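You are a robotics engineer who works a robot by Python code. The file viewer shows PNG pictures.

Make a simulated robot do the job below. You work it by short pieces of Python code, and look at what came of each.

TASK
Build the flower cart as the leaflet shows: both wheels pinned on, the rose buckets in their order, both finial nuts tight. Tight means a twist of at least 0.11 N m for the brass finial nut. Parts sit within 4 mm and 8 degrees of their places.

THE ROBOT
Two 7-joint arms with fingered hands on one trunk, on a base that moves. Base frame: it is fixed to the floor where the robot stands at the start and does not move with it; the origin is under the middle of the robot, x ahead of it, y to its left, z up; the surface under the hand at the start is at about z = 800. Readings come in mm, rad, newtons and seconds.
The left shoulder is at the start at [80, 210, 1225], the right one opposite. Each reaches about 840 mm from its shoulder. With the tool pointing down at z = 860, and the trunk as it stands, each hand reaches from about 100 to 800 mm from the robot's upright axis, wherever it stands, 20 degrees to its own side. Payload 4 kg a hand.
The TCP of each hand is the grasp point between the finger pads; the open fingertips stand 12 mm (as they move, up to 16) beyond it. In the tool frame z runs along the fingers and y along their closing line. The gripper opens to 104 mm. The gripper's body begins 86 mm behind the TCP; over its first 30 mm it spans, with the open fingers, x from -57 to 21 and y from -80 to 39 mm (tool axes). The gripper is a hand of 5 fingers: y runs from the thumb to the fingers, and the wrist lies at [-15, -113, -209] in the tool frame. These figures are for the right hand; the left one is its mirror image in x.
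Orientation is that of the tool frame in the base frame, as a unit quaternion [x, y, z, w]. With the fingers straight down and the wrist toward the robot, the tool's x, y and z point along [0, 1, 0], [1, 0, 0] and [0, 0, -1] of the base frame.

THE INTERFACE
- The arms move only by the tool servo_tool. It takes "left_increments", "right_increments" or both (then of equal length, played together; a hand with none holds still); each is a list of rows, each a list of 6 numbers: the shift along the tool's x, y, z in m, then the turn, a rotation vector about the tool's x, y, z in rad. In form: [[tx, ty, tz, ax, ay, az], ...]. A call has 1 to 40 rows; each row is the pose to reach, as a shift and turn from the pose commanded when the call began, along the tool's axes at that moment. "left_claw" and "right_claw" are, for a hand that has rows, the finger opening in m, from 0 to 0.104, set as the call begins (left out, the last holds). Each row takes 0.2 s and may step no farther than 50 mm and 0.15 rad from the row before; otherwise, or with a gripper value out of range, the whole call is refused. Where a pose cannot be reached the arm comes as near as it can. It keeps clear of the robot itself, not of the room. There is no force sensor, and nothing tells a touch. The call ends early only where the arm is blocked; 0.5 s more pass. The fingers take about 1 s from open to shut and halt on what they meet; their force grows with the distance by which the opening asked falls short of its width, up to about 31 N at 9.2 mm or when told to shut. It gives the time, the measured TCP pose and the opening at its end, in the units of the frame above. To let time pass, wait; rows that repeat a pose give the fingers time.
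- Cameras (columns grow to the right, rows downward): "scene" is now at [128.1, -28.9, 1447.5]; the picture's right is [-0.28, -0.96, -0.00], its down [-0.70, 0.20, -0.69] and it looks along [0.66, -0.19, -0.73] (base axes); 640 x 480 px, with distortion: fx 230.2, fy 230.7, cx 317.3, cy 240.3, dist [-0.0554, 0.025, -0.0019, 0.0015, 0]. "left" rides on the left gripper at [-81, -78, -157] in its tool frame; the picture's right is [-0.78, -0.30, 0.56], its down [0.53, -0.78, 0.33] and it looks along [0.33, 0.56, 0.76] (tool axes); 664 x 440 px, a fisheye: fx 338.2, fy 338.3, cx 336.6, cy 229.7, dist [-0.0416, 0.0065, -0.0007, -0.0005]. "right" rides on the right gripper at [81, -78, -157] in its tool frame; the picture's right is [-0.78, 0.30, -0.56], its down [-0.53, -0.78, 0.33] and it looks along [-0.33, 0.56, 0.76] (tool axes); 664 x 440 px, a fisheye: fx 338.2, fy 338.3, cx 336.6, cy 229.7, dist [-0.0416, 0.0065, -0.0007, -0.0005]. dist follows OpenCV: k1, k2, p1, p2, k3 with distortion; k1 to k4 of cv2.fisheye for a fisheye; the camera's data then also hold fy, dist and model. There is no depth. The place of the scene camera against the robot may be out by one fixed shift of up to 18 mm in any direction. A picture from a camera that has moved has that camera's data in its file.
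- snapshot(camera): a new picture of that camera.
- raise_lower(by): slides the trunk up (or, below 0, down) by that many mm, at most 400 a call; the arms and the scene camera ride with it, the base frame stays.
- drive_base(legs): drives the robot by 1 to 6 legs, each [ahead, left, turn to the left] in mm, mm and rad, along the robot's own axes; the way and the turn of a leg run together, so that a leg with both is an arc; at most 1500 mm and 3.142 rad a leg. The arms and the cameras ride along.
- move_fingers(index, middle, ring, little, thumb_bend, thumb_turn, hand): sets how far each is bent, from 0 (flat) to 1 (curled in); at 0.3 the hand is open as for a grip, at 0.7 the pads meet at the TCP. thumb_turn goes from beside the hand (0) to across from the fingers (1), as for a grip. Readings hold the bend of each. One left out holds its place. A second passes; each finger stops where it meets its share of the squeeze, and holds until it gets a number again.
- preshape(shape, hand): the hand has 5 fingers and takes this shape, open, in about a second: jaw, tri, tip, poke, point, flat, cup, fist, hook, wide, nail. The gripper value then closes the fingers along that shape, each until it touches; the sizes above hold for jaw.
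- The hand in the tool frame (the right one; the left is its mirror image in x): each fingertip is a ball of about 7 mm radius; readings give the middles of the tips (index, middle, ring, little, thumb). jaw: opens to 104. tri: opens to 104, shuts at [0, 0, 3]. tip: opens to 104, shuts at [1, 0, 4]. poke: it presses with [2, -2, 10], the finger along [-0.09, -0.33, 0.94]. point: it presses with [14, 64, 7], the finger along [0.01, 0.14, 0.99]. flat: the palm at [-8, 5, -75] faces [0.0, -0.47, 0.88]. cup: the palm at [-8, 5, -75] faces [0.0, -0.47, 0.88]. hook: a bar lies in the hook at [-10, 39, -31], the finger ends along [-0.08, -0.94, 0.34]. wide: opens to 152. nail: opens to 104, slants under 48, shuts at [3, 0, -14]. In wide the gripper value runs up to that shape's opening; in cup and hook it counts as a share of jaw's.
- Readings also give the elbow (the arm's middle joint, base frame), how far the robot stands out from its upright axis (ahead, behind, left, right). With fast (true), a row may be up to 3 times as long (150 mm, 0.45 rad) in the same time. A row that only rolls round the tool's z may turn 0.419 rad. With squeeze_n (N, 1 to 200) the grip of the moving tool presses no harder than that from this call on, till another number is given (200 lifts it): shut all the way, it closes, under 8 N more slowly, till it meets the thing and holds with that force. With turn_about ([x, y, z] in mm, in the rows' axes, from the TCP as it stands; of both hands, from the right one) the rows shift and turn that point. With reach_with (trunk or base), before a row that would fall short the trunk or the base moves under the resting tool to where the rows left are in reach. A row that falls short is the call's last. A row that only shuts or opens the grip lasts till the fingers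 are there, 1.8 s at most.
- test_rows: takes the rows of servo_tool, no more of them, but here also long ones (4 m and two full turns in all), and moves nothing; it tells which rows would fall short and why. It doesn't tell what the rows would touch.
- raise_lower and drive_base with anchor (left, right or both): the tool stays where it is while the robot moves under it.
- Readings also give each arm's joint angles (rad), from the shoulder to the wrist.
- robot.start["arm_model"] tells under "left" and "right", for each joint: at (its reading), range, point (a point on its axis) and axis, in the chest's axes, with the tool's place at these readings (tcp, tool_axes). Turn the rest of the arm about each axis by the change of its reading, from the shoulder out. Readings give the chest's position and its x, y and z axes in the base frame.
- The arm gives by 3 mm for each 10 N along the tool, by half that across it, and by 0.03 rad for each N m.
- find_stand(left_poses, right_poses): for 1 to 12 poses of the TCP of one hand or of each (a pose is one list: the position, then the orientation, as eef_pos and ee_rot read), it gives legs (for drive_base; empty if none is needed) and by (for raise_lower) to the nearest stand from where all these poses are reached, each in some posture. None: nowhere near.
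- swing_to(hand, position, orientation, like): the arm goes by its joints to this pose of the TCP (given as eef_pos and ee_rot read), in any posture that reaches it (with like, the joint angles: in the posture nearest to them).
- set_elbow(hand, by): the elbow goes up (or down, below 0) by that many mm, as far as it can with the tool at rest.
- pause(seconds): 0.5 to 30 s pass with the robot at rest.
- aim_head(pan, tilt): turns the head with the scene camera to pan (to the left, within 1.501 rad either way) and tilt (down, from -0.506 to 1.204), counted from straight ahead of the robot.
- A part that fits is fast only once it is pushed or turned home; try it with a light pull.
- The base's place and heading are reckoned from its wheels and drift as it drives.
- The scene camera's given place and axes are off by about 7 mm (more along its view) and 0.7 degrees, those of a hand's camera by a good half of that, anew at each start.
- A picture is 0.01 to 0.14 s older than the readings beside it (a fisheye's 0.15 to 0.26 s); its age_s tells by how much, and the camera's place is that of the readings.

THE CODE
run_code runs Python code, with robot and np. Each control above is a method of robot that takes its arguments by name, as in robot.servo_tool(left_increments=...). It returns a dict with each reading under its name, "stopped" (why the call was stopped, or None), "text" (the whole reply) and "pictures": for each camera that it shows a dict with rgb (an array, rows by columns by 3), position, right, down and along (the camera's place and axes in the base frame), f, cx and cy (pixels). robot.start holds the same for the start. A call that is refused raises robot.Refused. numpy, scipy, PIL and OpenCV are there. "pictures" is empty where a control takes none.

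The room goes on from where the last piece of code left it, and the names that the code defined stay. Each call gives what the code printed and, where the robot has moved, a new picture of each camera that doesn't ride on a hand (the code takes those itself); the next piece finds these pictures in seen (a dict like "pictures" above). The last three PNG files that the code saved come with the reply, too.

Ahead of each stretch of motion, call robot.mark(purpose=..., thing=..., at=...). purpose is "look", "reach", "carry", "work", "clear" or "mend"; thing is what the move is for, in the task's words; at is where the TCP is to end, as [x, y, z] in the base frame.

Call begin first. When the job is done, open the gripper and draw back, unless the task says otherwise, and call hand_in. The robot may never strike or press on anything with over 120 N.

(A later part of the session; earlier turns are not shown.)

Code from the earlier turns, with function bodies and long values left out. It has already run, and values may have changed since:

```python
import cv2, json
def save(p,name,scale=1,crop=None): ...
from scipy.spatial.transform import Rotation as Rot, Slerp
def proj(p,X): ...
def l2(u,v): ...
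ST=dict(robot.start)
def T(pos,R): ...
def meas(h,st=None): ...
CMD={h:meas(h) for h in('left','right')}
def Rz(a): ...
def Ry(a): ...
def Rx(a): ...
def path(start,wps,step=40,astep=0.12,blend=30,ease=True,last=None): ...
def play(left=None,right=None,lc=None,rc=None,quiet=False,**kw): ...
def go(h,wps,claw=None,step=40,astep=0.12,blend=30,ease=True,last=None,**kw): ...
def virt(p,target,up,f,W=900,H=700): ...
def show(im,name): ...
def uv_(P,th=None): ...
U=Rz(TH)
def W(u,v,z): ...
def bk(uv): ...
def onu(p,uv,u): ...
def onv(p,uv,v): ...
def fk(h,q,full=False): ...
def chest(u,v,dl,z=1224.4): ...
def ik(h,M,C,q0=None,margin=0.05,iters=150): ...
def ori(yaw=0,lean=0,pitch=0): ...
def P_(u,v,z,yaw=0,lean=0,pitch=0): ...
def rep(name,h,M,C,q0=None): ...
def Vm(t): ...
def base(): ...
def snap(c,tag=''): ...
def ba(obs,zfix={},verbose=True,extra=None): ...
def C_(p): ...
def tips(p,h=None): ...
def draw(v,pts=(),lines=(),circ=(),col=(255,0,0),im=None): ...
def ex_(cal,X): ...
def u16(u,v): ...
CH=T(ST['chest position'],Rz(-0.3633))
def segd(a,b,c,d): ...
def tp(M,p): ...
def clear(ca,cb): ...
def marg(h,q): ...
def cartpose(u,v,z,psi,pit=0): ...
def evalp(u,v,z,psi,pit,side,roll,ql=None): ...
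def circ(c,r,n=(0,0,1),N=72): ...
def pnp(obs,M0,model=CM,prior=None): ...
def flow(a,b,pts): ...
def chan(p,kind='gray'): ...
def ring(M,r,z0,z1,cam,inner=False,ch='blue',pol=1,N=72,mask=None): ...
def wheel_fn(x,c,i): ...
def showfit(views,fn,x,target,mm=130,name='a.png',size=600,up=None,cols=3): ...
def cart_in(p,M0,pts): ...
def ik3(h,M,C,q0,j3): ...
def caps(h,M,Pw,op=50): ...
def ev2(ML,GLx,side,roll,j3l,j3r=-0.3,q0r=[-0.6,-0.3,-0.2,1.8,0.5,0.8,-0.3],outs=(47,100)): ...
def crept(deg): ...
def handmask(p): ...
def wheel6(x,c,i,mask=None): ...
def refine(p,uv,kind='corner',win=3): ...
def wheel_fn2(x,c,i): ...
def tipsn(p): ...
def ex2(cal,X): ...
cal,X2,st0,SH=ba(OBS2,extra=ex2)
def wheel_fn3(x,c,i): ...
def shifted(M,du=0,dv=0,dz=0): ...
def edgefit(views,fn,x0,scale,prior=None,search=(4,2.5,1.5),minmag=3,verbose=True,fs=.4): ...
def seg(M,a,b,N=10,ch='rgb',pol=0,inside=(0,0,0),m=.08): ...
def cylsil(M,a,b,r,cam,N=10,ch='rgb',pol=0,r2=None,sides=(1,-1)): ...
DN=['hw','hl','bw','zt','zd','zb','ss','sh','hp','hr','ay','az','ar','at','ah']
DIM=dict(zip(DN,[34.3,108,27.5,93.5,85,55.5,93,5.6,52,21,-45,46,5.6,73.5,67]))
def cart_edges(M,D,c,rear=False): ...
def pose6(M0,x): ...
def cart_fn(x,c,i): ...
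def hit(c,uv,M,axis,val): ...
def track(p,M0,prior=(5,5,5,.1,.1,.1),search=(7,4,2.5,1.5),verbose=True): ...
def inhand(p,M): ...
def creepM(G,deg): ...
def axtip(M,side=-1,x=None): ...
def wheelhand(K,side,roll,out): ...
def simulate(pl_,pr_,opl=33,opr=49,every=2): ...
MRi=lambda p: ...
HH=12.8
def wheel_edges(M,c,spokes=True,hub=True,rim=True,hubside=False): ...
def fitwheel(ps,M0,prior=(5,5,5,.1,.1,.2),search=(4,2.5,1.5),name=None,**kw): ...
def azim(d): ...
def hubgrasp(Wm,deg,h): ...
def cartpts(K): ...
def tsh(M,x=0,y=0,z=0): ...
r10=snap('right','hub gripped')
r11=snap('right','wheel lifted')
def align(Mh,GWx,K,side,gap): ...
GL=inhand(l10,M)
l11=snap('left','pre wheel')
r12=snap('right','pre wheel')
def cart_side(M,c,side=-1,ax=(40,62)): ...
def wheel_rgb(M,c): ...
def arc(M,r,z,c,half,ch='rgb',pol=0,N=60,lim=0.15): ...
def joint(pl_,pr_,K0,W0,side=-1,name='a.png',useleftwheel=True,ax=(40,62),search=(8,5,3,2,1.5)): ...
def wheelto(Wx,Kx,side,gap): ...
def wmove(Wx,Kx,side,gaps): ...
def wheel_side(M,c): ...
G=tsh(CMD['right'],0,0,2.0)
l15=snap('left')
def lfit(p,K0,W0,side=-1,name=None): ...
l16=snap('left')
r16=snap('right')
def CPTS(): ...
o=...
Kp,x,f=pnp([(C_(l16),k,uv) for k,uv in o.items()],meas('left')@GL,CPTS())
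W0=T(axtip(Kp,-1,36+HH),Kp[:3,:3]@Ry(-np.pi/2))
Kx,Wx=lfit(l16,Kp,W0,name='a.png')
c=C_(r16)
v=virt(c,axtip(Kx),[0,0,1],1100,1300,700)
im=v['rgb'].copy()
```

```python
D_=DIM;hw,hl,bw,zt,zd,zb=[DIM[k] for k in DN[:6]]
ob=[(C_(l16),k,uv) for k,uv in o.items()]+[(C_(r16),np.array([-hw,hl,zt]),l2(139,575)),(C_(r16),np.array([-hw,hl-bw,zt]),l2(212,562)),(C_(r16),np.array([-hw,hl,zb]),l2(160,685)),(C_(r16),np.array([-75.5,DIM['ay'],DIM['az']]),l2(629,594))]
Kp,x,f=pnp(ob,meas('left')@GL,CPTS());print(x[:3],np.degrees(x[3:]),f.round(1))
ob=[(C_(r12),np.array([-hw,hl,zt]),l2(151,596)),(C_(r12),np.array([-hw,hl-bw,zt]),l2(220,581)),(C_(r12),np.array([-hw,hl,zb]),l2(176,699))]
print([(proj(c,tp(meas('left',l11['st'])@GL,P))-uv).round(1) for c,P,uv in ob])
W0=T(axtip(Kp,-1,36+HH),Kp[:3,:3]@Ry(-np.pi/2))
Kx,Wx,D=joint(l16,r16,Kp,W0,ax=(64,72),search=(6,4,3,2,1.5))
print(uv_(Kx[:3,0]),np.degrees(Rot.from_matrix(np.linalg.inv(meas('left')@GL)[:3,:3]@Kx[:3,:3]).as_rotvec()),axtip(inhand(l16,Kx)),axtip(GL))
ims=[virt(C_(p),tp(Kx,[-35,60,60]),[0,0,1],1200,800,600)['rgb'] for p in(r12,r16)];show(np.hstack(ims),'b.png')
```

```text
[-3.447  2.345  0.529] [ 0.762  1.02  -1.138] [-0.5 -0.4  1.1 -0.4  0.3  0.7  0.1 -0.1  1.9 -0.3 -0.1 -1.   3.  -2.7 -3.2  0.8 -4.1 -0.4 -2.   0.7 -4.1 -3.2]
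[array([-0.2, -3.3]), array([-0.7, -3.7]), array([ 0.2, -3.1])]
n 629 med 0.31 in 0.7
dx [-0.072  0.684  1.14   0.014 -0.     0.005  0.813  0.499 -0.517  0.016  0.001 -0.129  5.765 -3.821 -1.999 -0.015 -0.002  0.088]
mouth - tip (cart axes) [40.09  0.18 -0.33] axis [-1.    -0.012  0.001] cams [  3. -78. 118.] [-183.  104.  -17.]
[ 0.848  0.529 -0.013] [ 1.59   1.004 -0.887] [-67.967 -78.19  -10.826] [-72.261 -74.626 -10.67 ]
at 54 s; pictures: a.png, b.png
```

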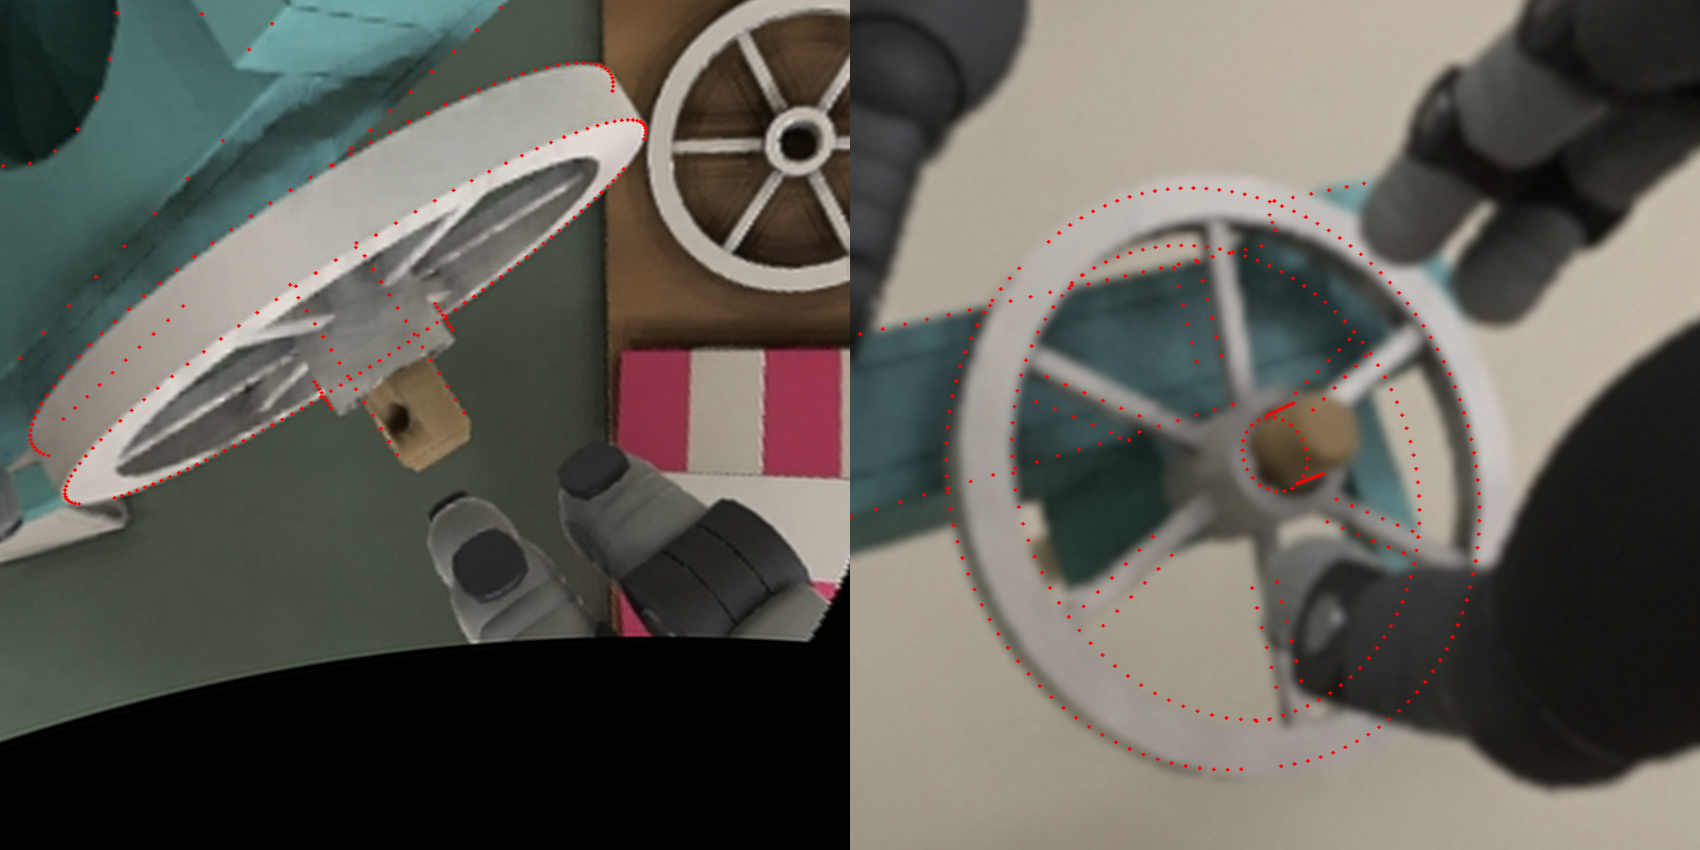

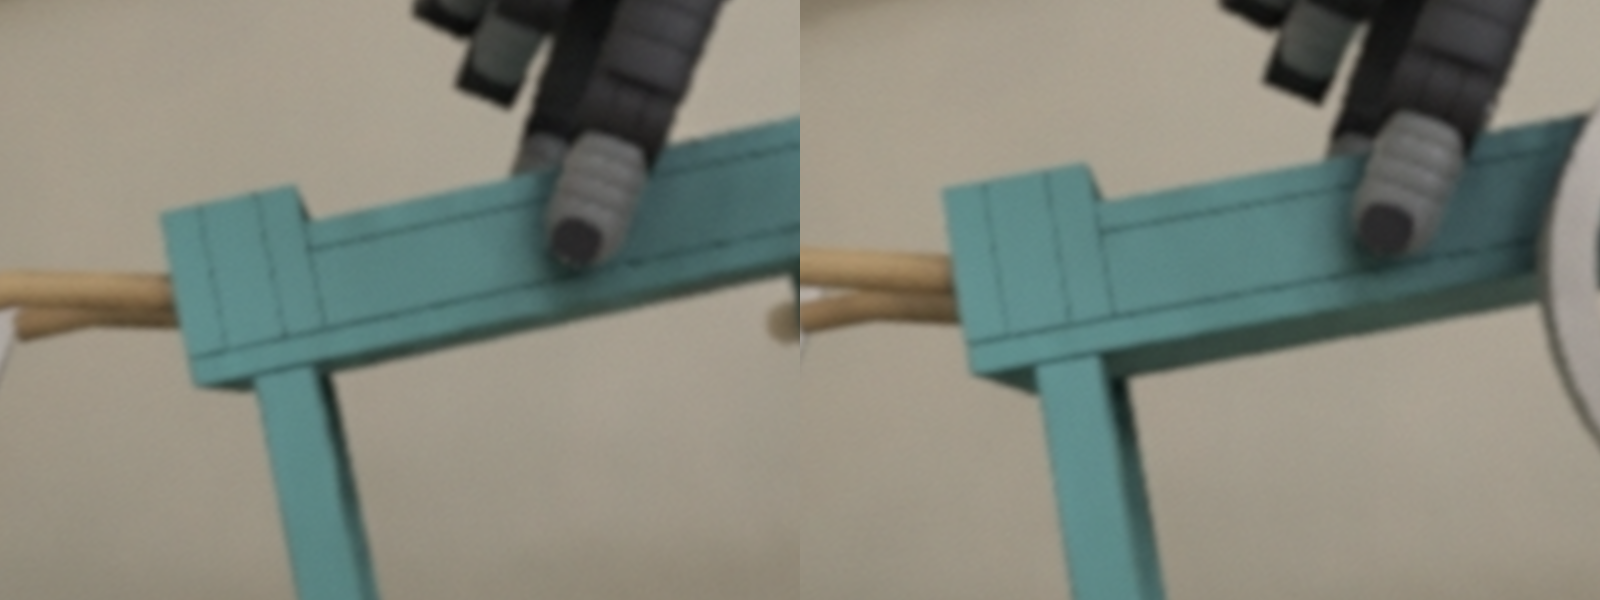

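```python
GL=inhand(l16,Kx)
def cartpose(u,v,z,psi,pit=0,roll=0):
    R=U@Rz(np.radians(psi))@Rx(np.radians(-pit))@Ry(np.radians(roll));return T(W(u,v,z)-R@np.array([0,DIM['ay'],DIM['az']]),R)
GLi=np.linalg.inv(GL)
K2=cartpose(630,262,990,-85,8,1);print(uv_(K2[:3,0]))
def bytcp(u,v,z,psi,pit,roll):
    M=cartpose(0,0,0,psi,pit,roll)@GLi;M[:3,3]=W(u,v,z);return M
wl=[bytcp(765,235,1055,0,12,5),bytcp(725,238,1035,-45,10,5),K2@GLi]
plf=[CMD['left']]*3+path(CMD['left'],wl,step=30,astep=.1,blend=30)
W1=fitwheel([l16],T(W(821,80,822),U@Rz(np.radians(30))),prior=(3,3,1,.01,.01,.2));print(uv_(W1[:3,3]),azim(W1[:3,0]))
Pp=hubgrasp(W1,16,30)
sl=Slerp([0,1],Rot.from_matrix([CMD['right'][:3,:3],Pp[:3,:3]]))
wr=[T(W(700,20,1000),sl(.2).as_matrix()),T(W(735,-25,950),sl(.6).as_matrix()),T(W(790,35,915),sl(.95).as_matrix()),Pp]
pr=path(CMD['right'],wr,step=21,astep=.075,blend=40,last=9)
print(len(plf),len(pr))
simulate(plf,pr,opr=20,every=3)
def cartcloud(K): return np.array([axtip(K,s,x) for x in(35,55,75) for s in(-1,1)]+[tp(K,[0,-93,z]) for z in(3,25,50)]+[tp(K,[x,y,z]) for y in(-107,-50,0,50,107) for x in(-35,35) for z in(57,93)]+[tp(K,[x,80,z]) for z in(0,30) for x in(-30,30)]+[tp(K,[x,160,85]) for x in(-28,28)]+list(circ(axtip(K,-1,48),50,K[:3,0],12)))
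edge=np.linspace(X2['lfBR'],X2['lfTR'],30);qr=np.array(ST['right_joint angles']);o=[]
for i in range(max(len(plf),len(pr))):
    a,b=plf[min(i,len(plf)-1)],pr[min(i,len(pr)-1)];cc=cartcloud(a@GL);qr,e,Pw=ik('right',b,CH,qr,iters=15,margin=0)
    o.append((round(clear(caps('right',b,Pw,20),{j:(p,p,0) for j,p in enumerate(cc)})[0]),round(np.linalg.norm(cc[:,None]-edge[None],axis=2).min())))
print(o)
```

```text
[ 0.085 -0.996 -0.017]
n 234 med 0.14 in 0.93
[819.479  80.844 824.789] 27.24006259177668
26 28
0 e 0 0 clr 45 ('up', 'cam') Lq [-0.7  1.2  0.5  1.1 -1.2 -1.8  0.4] Rq [ 1.5 -0.4 -1.4  1.5  2.4 -0.7 -2. ] Rwr [544.  30. 932.] Rcam [ 550.  110. 1014.]
3 e 0 0 clr 79 ('up', 'cam') Lq [-0.7  1.1  0.5  1.1 -1.2 -1.8  0.3] Rq [ 1.  -0.2 -1.   1.7  2.2 -0.6 -1.7] Rwr [517. -47. 942.] Rcam [ 525.   44. 1011.]
6 e 0 0 clr 118 ('up', 'cam') Lq [-0.7  1.1  0.5  1.3 -1.1 -1.7  0. ] Rq [ 0.9 -0.2 -0.7  1.7  1.8 -0.8 -1.4] Rwr [ 507. -108.  959.] Rcam [ 515.   -7. 1014.]
9 e 0 0 clr 149 ('up', 'cam') Lq [-0.8  1.   0.6  1.5 -0.9 -1.7 -0.3] Rq [ 0.9 -0.  -0.6  1.7  1.5 -0.8 -1.1] Rwr [ 524. -142.  989.] Rcam [ 530.  -33. 1024.]
12 e 0 0 clr 185 ('up', 'cam') Lq [-0.8  0.9  0.6  1.7 -0.7 -1.7 -0.6] Rq [ 0.9  0.1 -0.6  1.7  1.3 -0.9 -0.9] Rwr [ 551. -165. 1020.] Rcam [ 551.  -51. 1035.]
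15 e 0 0 clr 204 ('f2', 'f2') Lq [-0.7  0.9  0.6  1.8 -0.5 -1.8 -0.9] Rq [ 0.8  0.3 -0.7  1.7  1.1 -1.  -0.7] Rwr [ 586. -166. 1050.] Rcam [ 578.  -52. 1046.]
18 e 0 0 clr 185 ('f2', 'f1') Lq [-0.7  0.8  0.7  1.8 -0.2 -1.8 -1.1] Rq [ 0.7  0.5 -0.7  1.6  1.  -1.1 -0.5] Rwr [ 631. -136. 1079.] Rcam [ 614.  -24. 1057.]
21 e 0 0 clr 171 ('f1', 'cam') Lq [-0.6  0.8  0.8  1.9 -0.  -2.  -1.4] Rq [ 0.5  0.7 -0.8  1.4  0.9 -1.1 -0.4] Rwr [ 680.  -93. 1101.] Rcam [ 652.   11. 1063.]
24 e 0 0 clr 134 ('f1', 'cam') Lq [-0.2  0.6  0.4  1.8  0.4 -2.  -1.4] Rq [ 0.4  0.8 -0.8  1.2  0.9 -1.1 -0.4] Rwr [ 721.  -48. 1088.] Rcam [ 685.   50. 1041.]
27 e 0 0 clr 109 ('f2', 'cam') Lq [-0.2  0.6  0.4  1.8  0.5 -2.  -1.4] Rq [ 0.2  0.9 -0.8  1.   0.9 -1.  -0.4] Rwr [ 745.  -16. 1060.] Rcam [ 705.   80. 1011.]
[(25, 77), (41, 77), (58, 77), (76, 72), (78, 64), (83, 59), (86, 55), (93, 53), (96, 54), (95, 58), (100, 59), (110, 55), (120, 52), (129, 53), (135, 56), (142, 62), (141, 69), (139, 76), (140, 83), (142, 91), (144, 100), (142, 103), (136, 105), (132, 108), (126, 108), (118, 109), (110, 109), (106, 109)]
at 54 s; pictures: none, as the robot has not moved
```

```python
K2=cartpose(665,262,975,-82,2,1)
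wl=[bytcp(775,235,1050,0,10,5),bytcp(755,238,1025,-45,5,5),K2@GLi]
plf=[CMD['left']]*3+path(CMD['left'],wl,step=30,astep=.1,blend=30)
W1=T(W(820.5,80.5,822.5),W1[:3,:3]);Pp=hubgrasp(W1,16,30);wr[-1]=Pp
pr=path(CMD['right'],wr,step=21,astep=.075,blend=40,last=9);pr+=[pr[-1]]
simulate(plf,pr,opr=20,every=9)
print(min(np.linalg.norm(cartcloud(a@GL)[:,None]-edge[None],axis=2).min() for a in plf))
robot.mark(purpose='reach',thing='second wheel',at=list(Pp[:3,3].round()))
play(left=plf,right=pr,rc=32)
l17=snap('left');r17=snap('right','over wheel1');s7=snap('scene')
W1=fitwheel([r17],W1,name='a.png',prior=(3,3,3,.02,.02,.1),search=(6,4,2.5,1.5));print(uv_(W1[:3,3]),uv_(W1[:3,2]),azim(W1[:3,0]))
print('hub top in tool',tp(inhand(r17,W1),[0,0,HH]),inhand(r17,W1)[:3,2]);save(l17,'l.png',2)
```

```text
0 e 0 0 clr 45 ('up', 'cam') Lq [-0.7  1.2  0.5  1.1 -1.2 -1.8  0.4] Rq [ 1.5 -0.4 -1.4  1.5  2.4 -0.7 -2. ] Rwr [544.  30. 932.] Rcam [ 550.  110. 1014.]
9 e 0 0 clr 151 ('up', 'cam') Lq [-0.7  1.   0.5  1.5 -0.9 -1.7 -0.3] Rq [ 0.9 -0.  -0.6  1.7  1.5 -0.8 -1.1] Rwr [ 525. -142.  989.] Rcam [ 530.  -33. 1024.]
18 e 0 0 clr 179 ('f1', 'f1') Lq [-0.7  0.8  0.7  1.8 -0.2 -1.7 -1.2] Rq [ 0.7  0.5 -0.7  1.6  1.  -1.1 -0.5] Rwr [ 632. -135. 1080.] Rcam [ 615.  -24. 1057.]
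27 e 0 0 clr 111 ('f1', 'cam') Lq [-0.5  0.7  0.8  1.8  0.2 -1.9 -1.7] Rq [ 0.2  0.9 -0.8  1.   0.9 -1.  -0.4] Rwr [ 746.  -17. 1058.] Rcam [ 706.   79. 1008.]
28 e 0 0 clr 111 ('f1', 'cam') Lq [-0.5  0.7  0.8  1.8  0.2 -1.9 -1.7] Rq [ 0.2  0.9 -0.8  1.   0.9 -1.  -0.4] Rwr [ 746.  -17. 1058.] Rcam [ 706.   79. 1008.]
50.380201296698715
left pos [778.8  25.9 997.7] err [ 0.8  2.5 -1.8] rot err [-0.001  0.002 -0.001] grip 55.0 q [-0.487, 0.714, 0.764, 1.803, 0.218, -1.918, -1.679]
right pos [ 802.8 -181.9  855.7] err [-0.2  3.1  3.2] rot err [ 0.     0.003 -0.   ] grip 32.4 q [0.25, 0.857, -0.84, 1.025, 0.869, -1.035, -0.407]
n 262 med 0.19 in 0.81
[821.582  80.516 823.057] [-0.004 -0.006  1.   ] 27.644574841877624
hub top in tool [-3.519 -0.045 19.78 ] [ 0.019  0.022 -1.   ]
at 60 s; pictures: scene, a.png, l.png
```

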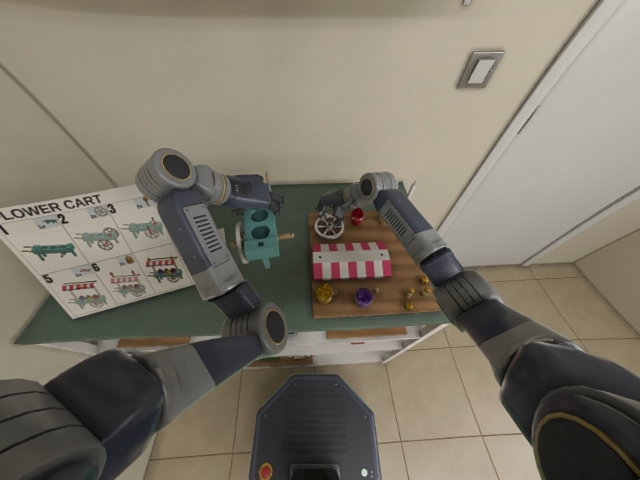

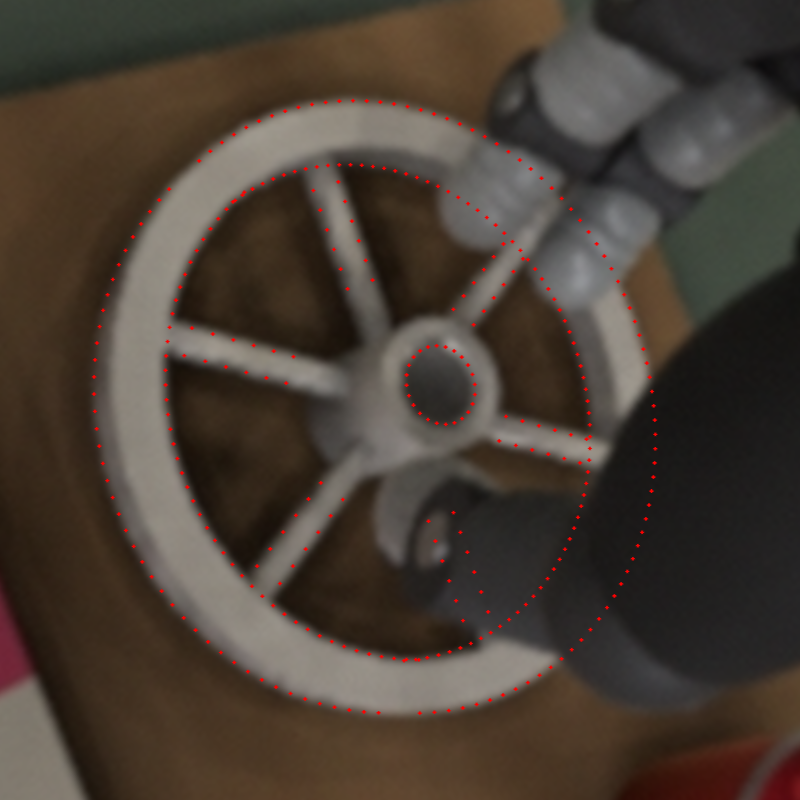

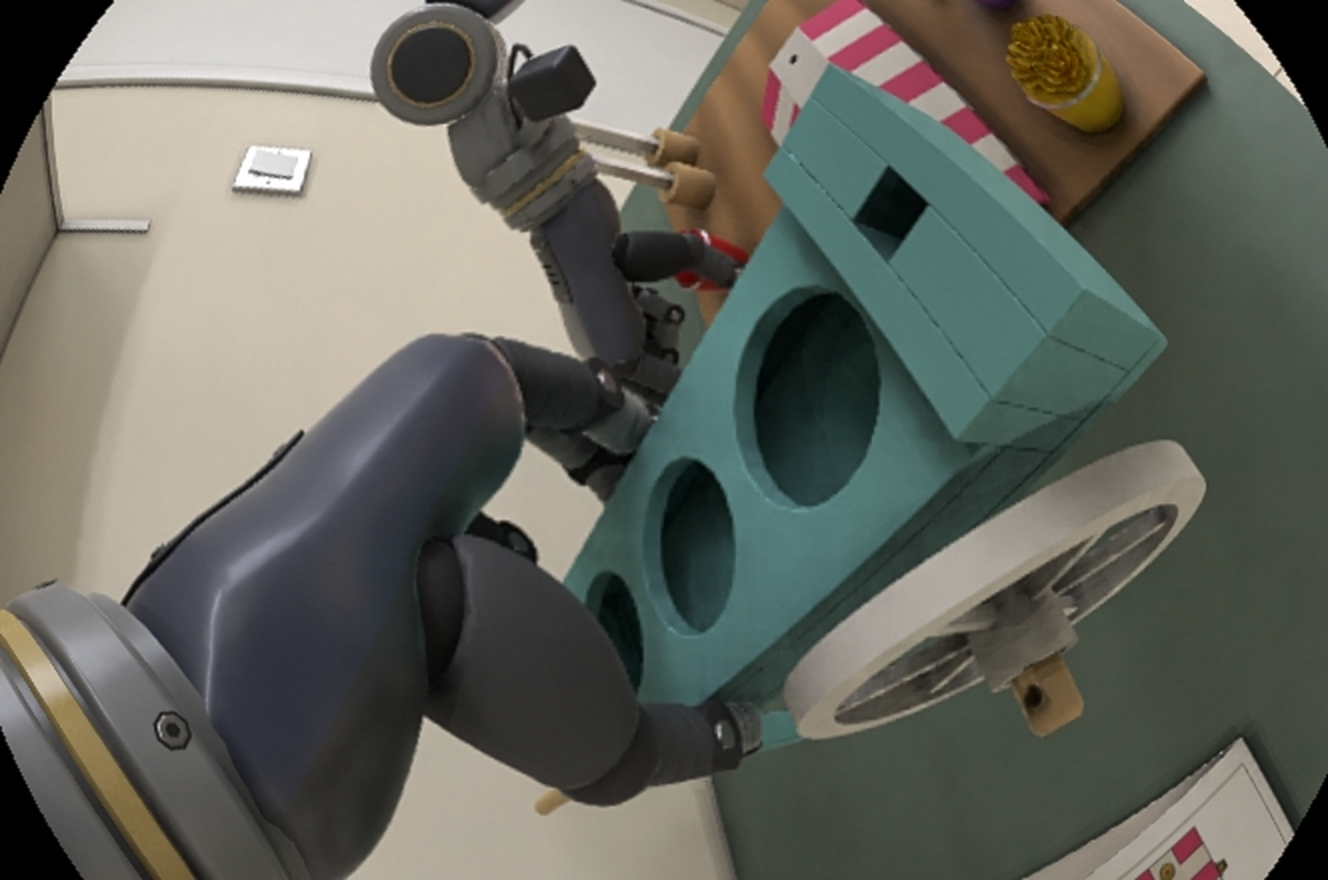

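```python
G=hubgrasp(W1,16,HH-1.9)@T([0,-.5,0],np.eye(3));G=G@np.linalg.inv(meas('right'))@CMD['right']
robot.mark(purpose='reach',thing='second wheel',at=list(G[:3,3].round()))
pr=path(CMD['right'],[tsh(G,0,0,-12),G],step=7,astep=.02,blend=4,ease=False)
play(right=pr)
play(right=[G]*2,rc=0,squeeze_n=20);print(ST['right_fingertips'])
r18=snap('right')
Wd=fitwheel([r18],W1,prior=(3,3,3,.1,.1,.3),search=(6,4,2.5,1.5));GW=inhand(r18,Wd)
print('hub top in tool',tp(GW,[0,0,HH]),GW[:3,2])
robot.mark(purpose='carry',thing='second wheel',at=list(tsh(G,0,0,-45)[:3,3].round()))
go('right',tsh(G,0,0,-45),step=18)
r19=snap('right');print(ST['right_fingertips'])
We=fitwheel([r19],meas('right')@GW,name='a.png',prior=(3,3,3,.1,.1,.3),search=(6,4,2.5,1.5));GW=inhand(r19,We)
print('hub top in tool',tp(GW,[0,0,HH]),GW[:3,2])
o=dict(cFf=l2(830,62),cFfi=l2(764,174),cFn=l2(1086,290),cFni=l2(955,439),cFnb=l2(1168,342),sockF=l2(891,213),axhole=l2(1033,696))
Kp,x,f=pnp([(C_(l17),k,uv) for k,uv in o.items()],meas('left',l17['st'])@GL,CPTS())
Kx,Wx=lfit(l17,Kp,T(axtip(Kp,-1,36+HH),Kp[:3,:3]@Ry(-np.pi/2)))
print(uv_(Kx[:3,0]),np.degrees(Rot.from_matrix(np.linalg.inv(meas('left',l17['st'])@GL)[:3,:3]@Kx[:3,:3]).as_rotvec()),axtip(inhand(l17,Kx)),axtip(GL));GL=inhand(l17,Kx)
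```

```text
right pos [ 805.2 -186.4  831.1] err [0.9 1.5 0.3] rot err [-0.003  0.     0.   ] grip 32.5 q [0.227, 0.852, -0.845, 0.958, 0.862, -0.995, -0.447]
right pos [ 804.7 -186.2  830.9] err [0.4 1.7 0.1] rot err [-0.003  0.     0.   ] grip 15.7 q [0.227, 0.852, -0.845, 0.958, 0.862, -0.997, -0.445]
[[9.1, 15.0, 4.4], [-8.5, 12.1, 4.0], [-24.6, -6.8, -54.8], [-35.9, -8.4, -61.8], [-0.1, -16.9, 2.2]]
n 199 med 0.22 in 0.82
hub top in tool [ 2.21   0.688 -6.161] [-0.101  0.187 -0.977]
right pos [ 802.6 -189.4  876.5] err [-1.4 -1.3  0.7] rot err [-0.003  0.    -0.001] grip 0.1 q [0.258, 0.906, -0.855, 1.052, 0.869, -1.098, -0.375]
[[9.2, 4.5, 3.8], [-9.2, 3.0, 3.3], [-24.6, -6.8, -54.8], [-35.9, -8.4, -61.8], [0.3, -7.5, 2.7]]
n 53 med 0.31 in 0.62
hub top in tool [ 3.942  1.831 -9.694] [-0.091  0.211 -0.973]
n 372 med 0.23 in 0.86
[ 0.146 -0.341 -0.008 -0.009 -0.002 -0.     0.1   -0.127 -0.162  0.014  0.004  0.   ] mouth x [-35.8 -44.3  45.5]
[ 0.158 -0.987 -0.001] [ 0.905 -0.924  1.167] [-70.642 -74.63   -8.383] [-67.967 -78.19  -10.826]
at 64 s; pictures: scene, a.png
```

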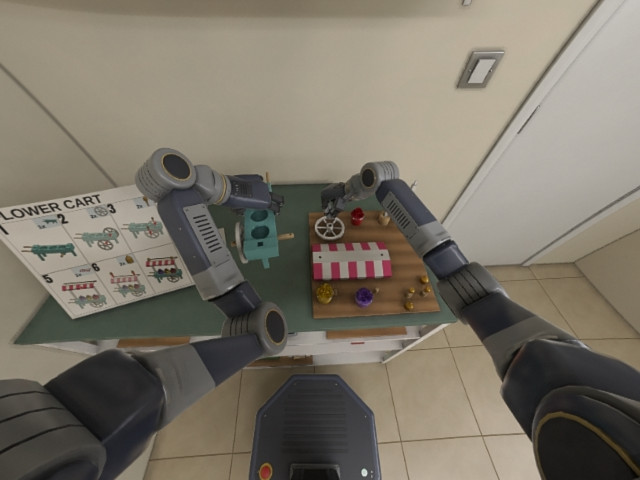

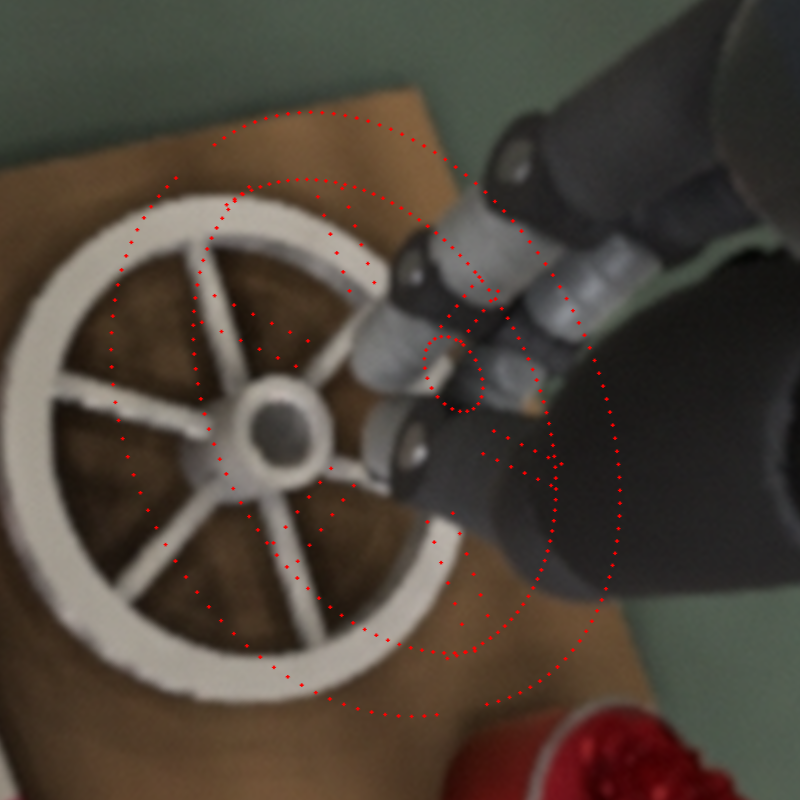

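```python
W1=fitwheel([r19],W1,prior=(3,3,3,.02,.02,.2),search=(6,4,2.5,1.5));print(uv_(W1[:3,3]),uv_(W1[:3,2]),azim(W1[:3,0]))
ims=[]
for p,Wq in((r18,Wd),(r11,None),(r10,None)):
    c=C_(p);v=virt(c,MRi(p)[:3,3]+MRi(p)[:3,2]*5,-p['down'],1500,800,800);im=draw(v,circ=[(x,7) for x in tips(p)[[0,1,4]]],col=(0,255,0))
    if Wq is not None:
        for P,*_ in wheel_edges(Wq,c):
            for q in np.atleast_2d(proj(v,P)): cv2.circle(im,(int(q[0]*16),int(q[1]*16)),20,(255,0,0),-1,cv2.LINE_AA,4)
    ims.append(im)
show(np.hstack(ims[:2]),'a.png')
Wi=np.linalg.inv(Wd);print([tp(Wi,t).round(1) for t in tips(r18)[[0,1,4]]],uv_(Wd[:3,3]))
```

```text
n 279 med 0.18 in 0.81
[816.057  80.397 822.38 ] [ 0.001 -0.008  1.   ] 25.788916534876428
[array([12.7, 11.5,  4.5]), array([16.4, -5.9,  6.1]), array([-13.4,  -8.9,   1.6])] [818.588  80.233 824.532]
at 64 s; pictures: a.png
```

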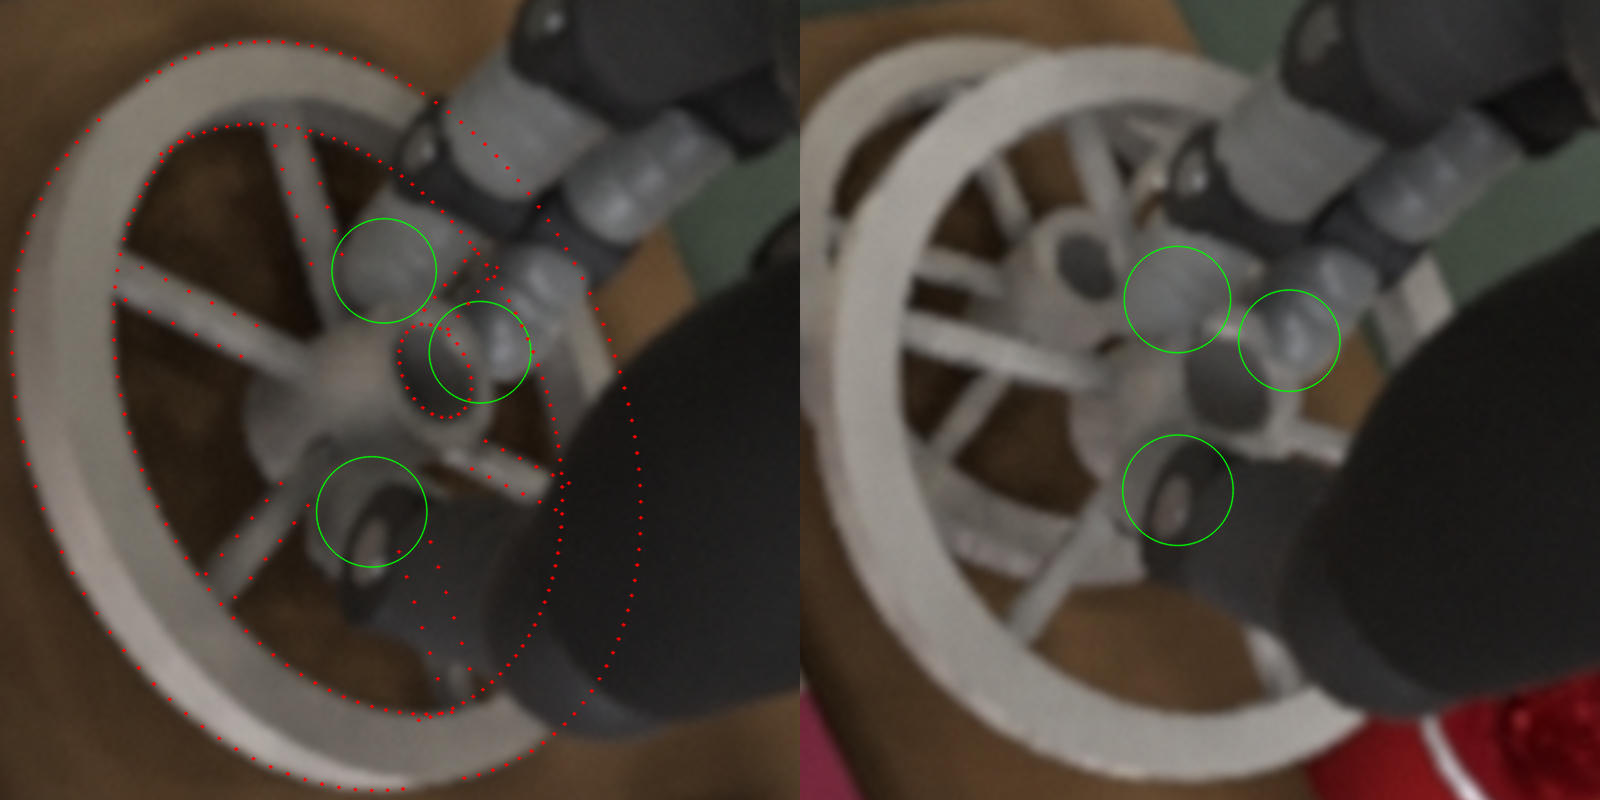

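```python
G=hubgrasp(W1,15,HH+7)
robot.mark(purpose='mend',thing='second wheel',at=list(G[:3,3].round()))
pr=path(CMD['right'],[G],step=12,astep=.03,last=4)
play(right=pr+[G],rc=31)
r20=snap('right')
W1=fitwheel([r20],W1,name='a.png',prior=(3,3,3,.005,.005,.2),search=(6,4,2.5,1.5));print(uv_(W1[:3,3]),uv_(W1[:3,2]),azim(W1[:3,0]))
print('hub top in tool',tp(inhand(r20,W1),[0,0,HH]),inhand(r20,W1)[:3,2],ST['right_fingertips'])
```

```text
right pos [ 796.8 -181.4  843.2] err [-2.5  1.6  1. ] rot err [-0.004  0.001 -0.   ] grip 30.0 q [0.248, 0.838, -0.869, 1.042, 0.803, -1.026, -0.325]
n 239 med 0.17 in 0.74
[814.509  78.875 821.953] [-0.002 -0.006  1.   ] 25.79937928896309
hub top in tool [-2.476 -0.4    8.437] [ 0.001 -0.004 -1.   ] [[8.7, 22.7, 3.7], [-8.9, 23.7, 4.0], [-24.6, -6.8, -54.8], [-35.9, -8.4, -61.8], [0.7, -23.1, 3.5]]
at 65 s; pictures: scene, a.png
```

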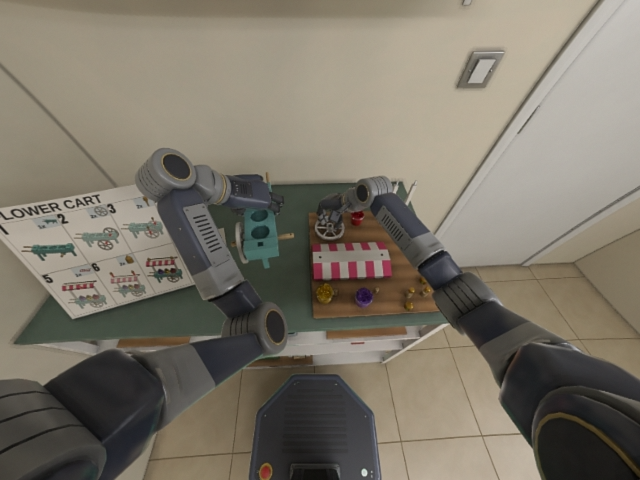

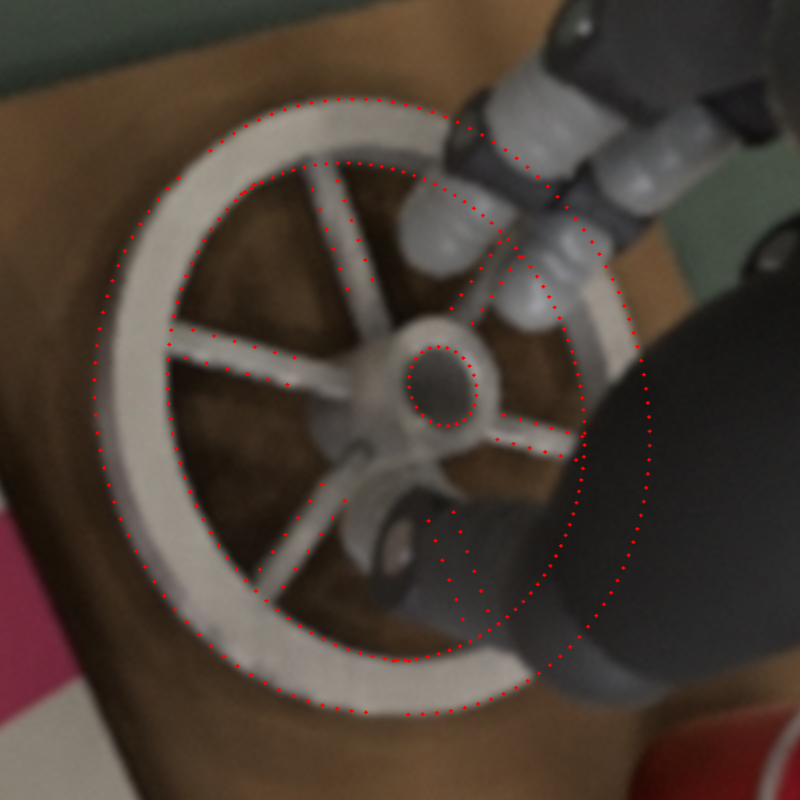

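```python
G=tsh(CMD['right'],-2.3,-.5,9.0)
play(right=[tsh(CMD['right'],-2,-.4,4),G,G])
r21=snap('right')
Wd=fitwheel([r21],W1,prior=(3,3,3,.05,.05,.2),search=(5,3,1.5));GW=inhand(r21,Wd)
print('before closing: hub top in tool',tp(GW,[0,0,HH]),GW[:3,2])
if -3<tp(GW,[0,0,HH])[2]<0.6:
    play(right=[G]*2,rc=0,squeeze_n=20);print(ST['right_fingertips'],ST['right_bend'])
    r22=snap('right')
    Wd=fitwheel([r22],Wd,name='a.png',prior=(3,3,3,.1,.1,.3),search=(6,4,2.5,1.5));GW=inhand(r22,Wd)
    print('hub top in tool',tp(GW,[0,0,HH]),GW[:3,2])
```

```text
right pos [ 799.6 -185.2  835.2] err [-0.2 -0.   2. ] rot err [-0.004  0.001 -0.   ] grip 29.9 q [0.246, 0.833, -0.866, 1.018, 0.81, -1.005, -0.346]
n 234 med 0.22 in 0.77
before closing: hub top in tool [ 2.169  2.639 -0.448] [-0.023  0.056 -0.998]
right pos [ 799.8 -185.2  835.4] err [ 0.  -0.   2.2] rot err [-0.003  0.002 -0.002] grip 13.7 q [0.246, 0.833, -0.866, 1.018, 0.808, -1.005, -0.346]
[[8.2, 13.4, 4.9], [-8.0, 12.6, 4.4], [-24.6, -6.8, -54.8], [-35.9, -8.4, -61.8], [-0.7, -18.1, 2.8]] [0.64, 0.66, 0.95, 0.96, 0.63, 1.0]
n 232 med 0.22 in 0.76
hub top in tool [ 3.672 -1.012  0.447] [ 0.003 -0.004 -1.   ]
at 68 s; pictures: scene, a.png
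```

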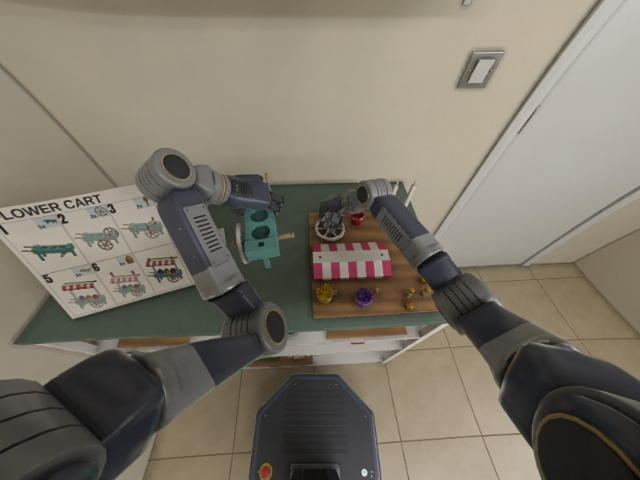

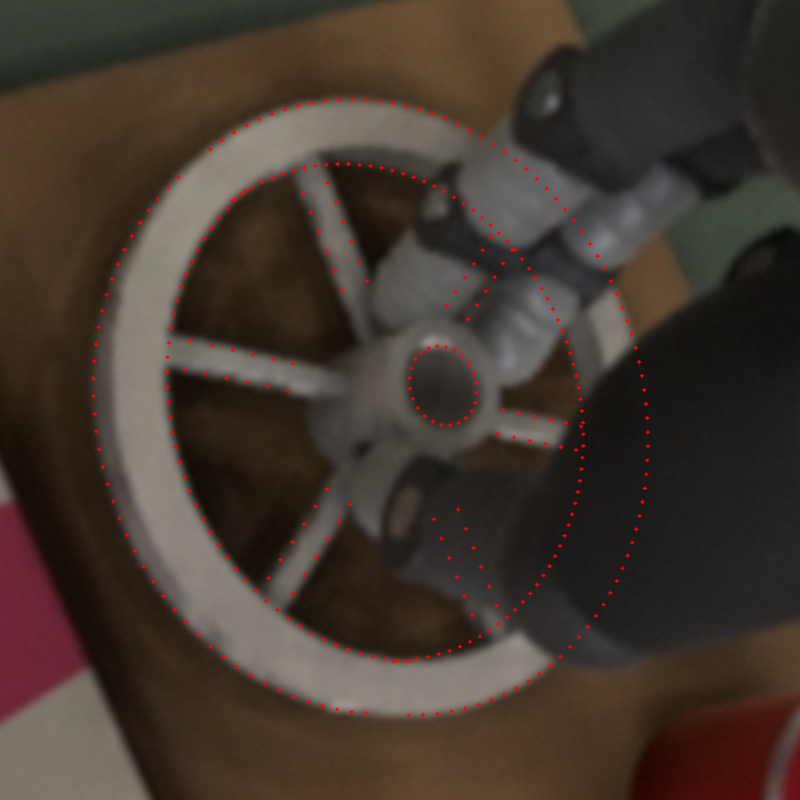

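```python
robot.mark(purpose='carry',thing='second wheel',at=list(tsh(G,0,0,-20)[:3,3].round()))
play(right=[tsh(G,0,0,-z) for z in(1.5,4,8,13,17,20)]);print(ST['right_fingertips'],ST['right_bend'])
r23=snap('right')
We=fitwheel([r23],meas('right')@GW,name='a.png',prior=(3,3,3,.1,.1,.3),search=(6,4,2.5,1.5));GW=inhand(r23,We)
print('hub top in tool',tp(GW,[0,0,HH]),GW[:3,2])
```

```text
right pos [ 799.1 -183.5  853.6] err [-0.6  1.9  0.4] rot err [-0.002 -0.    -0.002] grip 7.7 q [0.253, 0.85, -0.859, 1.061, 0.803, -1.054, -0.319]
[[12.9, 12.0, 5.5], [-9.4, 6.5, 0.6], [-25.2, -3.3, -67.1], [-37.5, -5.3, -70.1], [-1.9, -10.6, 1.7]] [0.64, 0.71, 1.0, 1.0, 0.65, 1.0]
n 199 med 0.2 in 0.85
hub top in tool [ 7.34   0.939 -1.633] [ 0.037  0.116 -0.993]
at 70 s; pictures: scene, a.png
```

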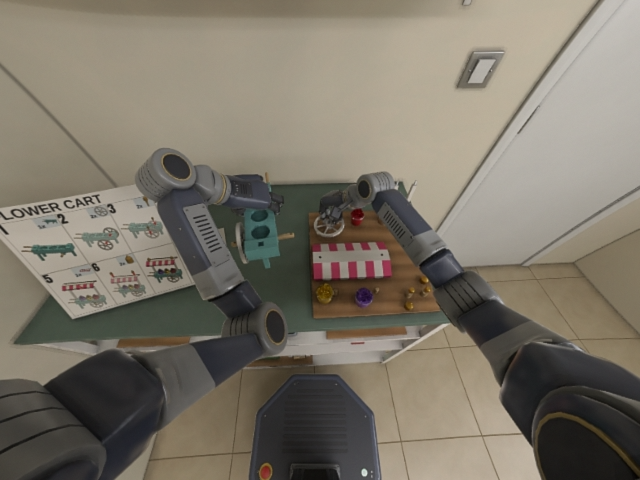

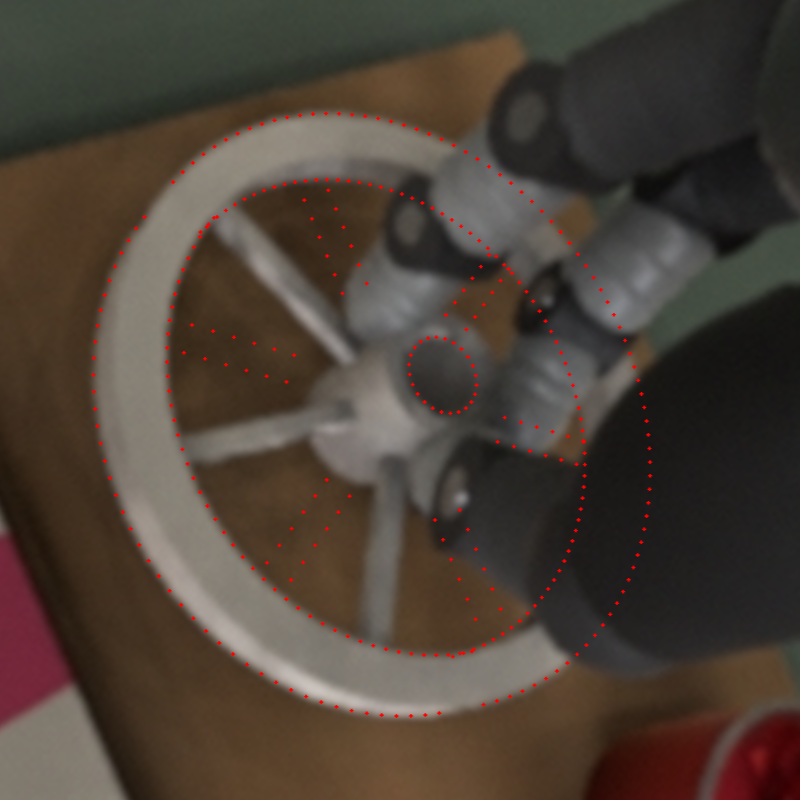

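```python
robot.mark(purpose='mend',thing='second wheel',at=list(G[:3,3].round()))
play(right=[tsh(G,0,0,-z) for z in(13,7,3,1.5)],quiet=True)
play(right=[tsh(G,0,0,-z) for z in(1.5,1.5,4,7,7)],rc=34,squeeze_n=200)
r24=snap('right');save(r24,'r.png',2)
W0=meas('right',r23['st'])@GW;W0=T(np.r_[W0[:2,3],822],U@Rz(np.radians(azim(W0[:3,0])+30)))
W1=fitwheel([r24],W0,prior=(5,5,5,.02,.02,.4),search=(9,6,4,2.5,1.5),spokes=False)
W1=fitwheel([r24],W1,name='a.png',prior=(3,3,3,.01,.01,.4),search=(6,4,2.5,1.5));print(uv_(W1[:3,3]),uv_(W1[:3,2]),azim(W1[:3,0]))
print('hub top in tool',tp(inhand(r24,W1),[0,0,HH]),inhand(r24,W1)[:3,2],ST['right_fingertips'])
```

```text
right pos [ 799.3 -183.9  839.8] err [-0.5  1.4 -0.4] rot err [-0.002 -0.    -0.   ] grip 35.3 q [0.244, 0.836, -0.855, 1.028, 0.805, -1.021, -0.342]
n 195 med 0.16 in 0.83
n 204 med 0.16 in 0.82
[810.635  82.262 823.607] [-0.006 -0.006  1.   ] 59.827946248453266
hub top in tool [ 5.929 -2.51   3.414] [ 0.004 -0.004 -1.   ] [[9.0, 25.6, 3.6], [-9.2, 23.7, 4.5], [-25.0, -6.4, -56.6], [-37.3, -8.2, -61.3], [-0.1, -24.9, 3.0]]
at 73 s; pictures: scene, r.png, a.png
```

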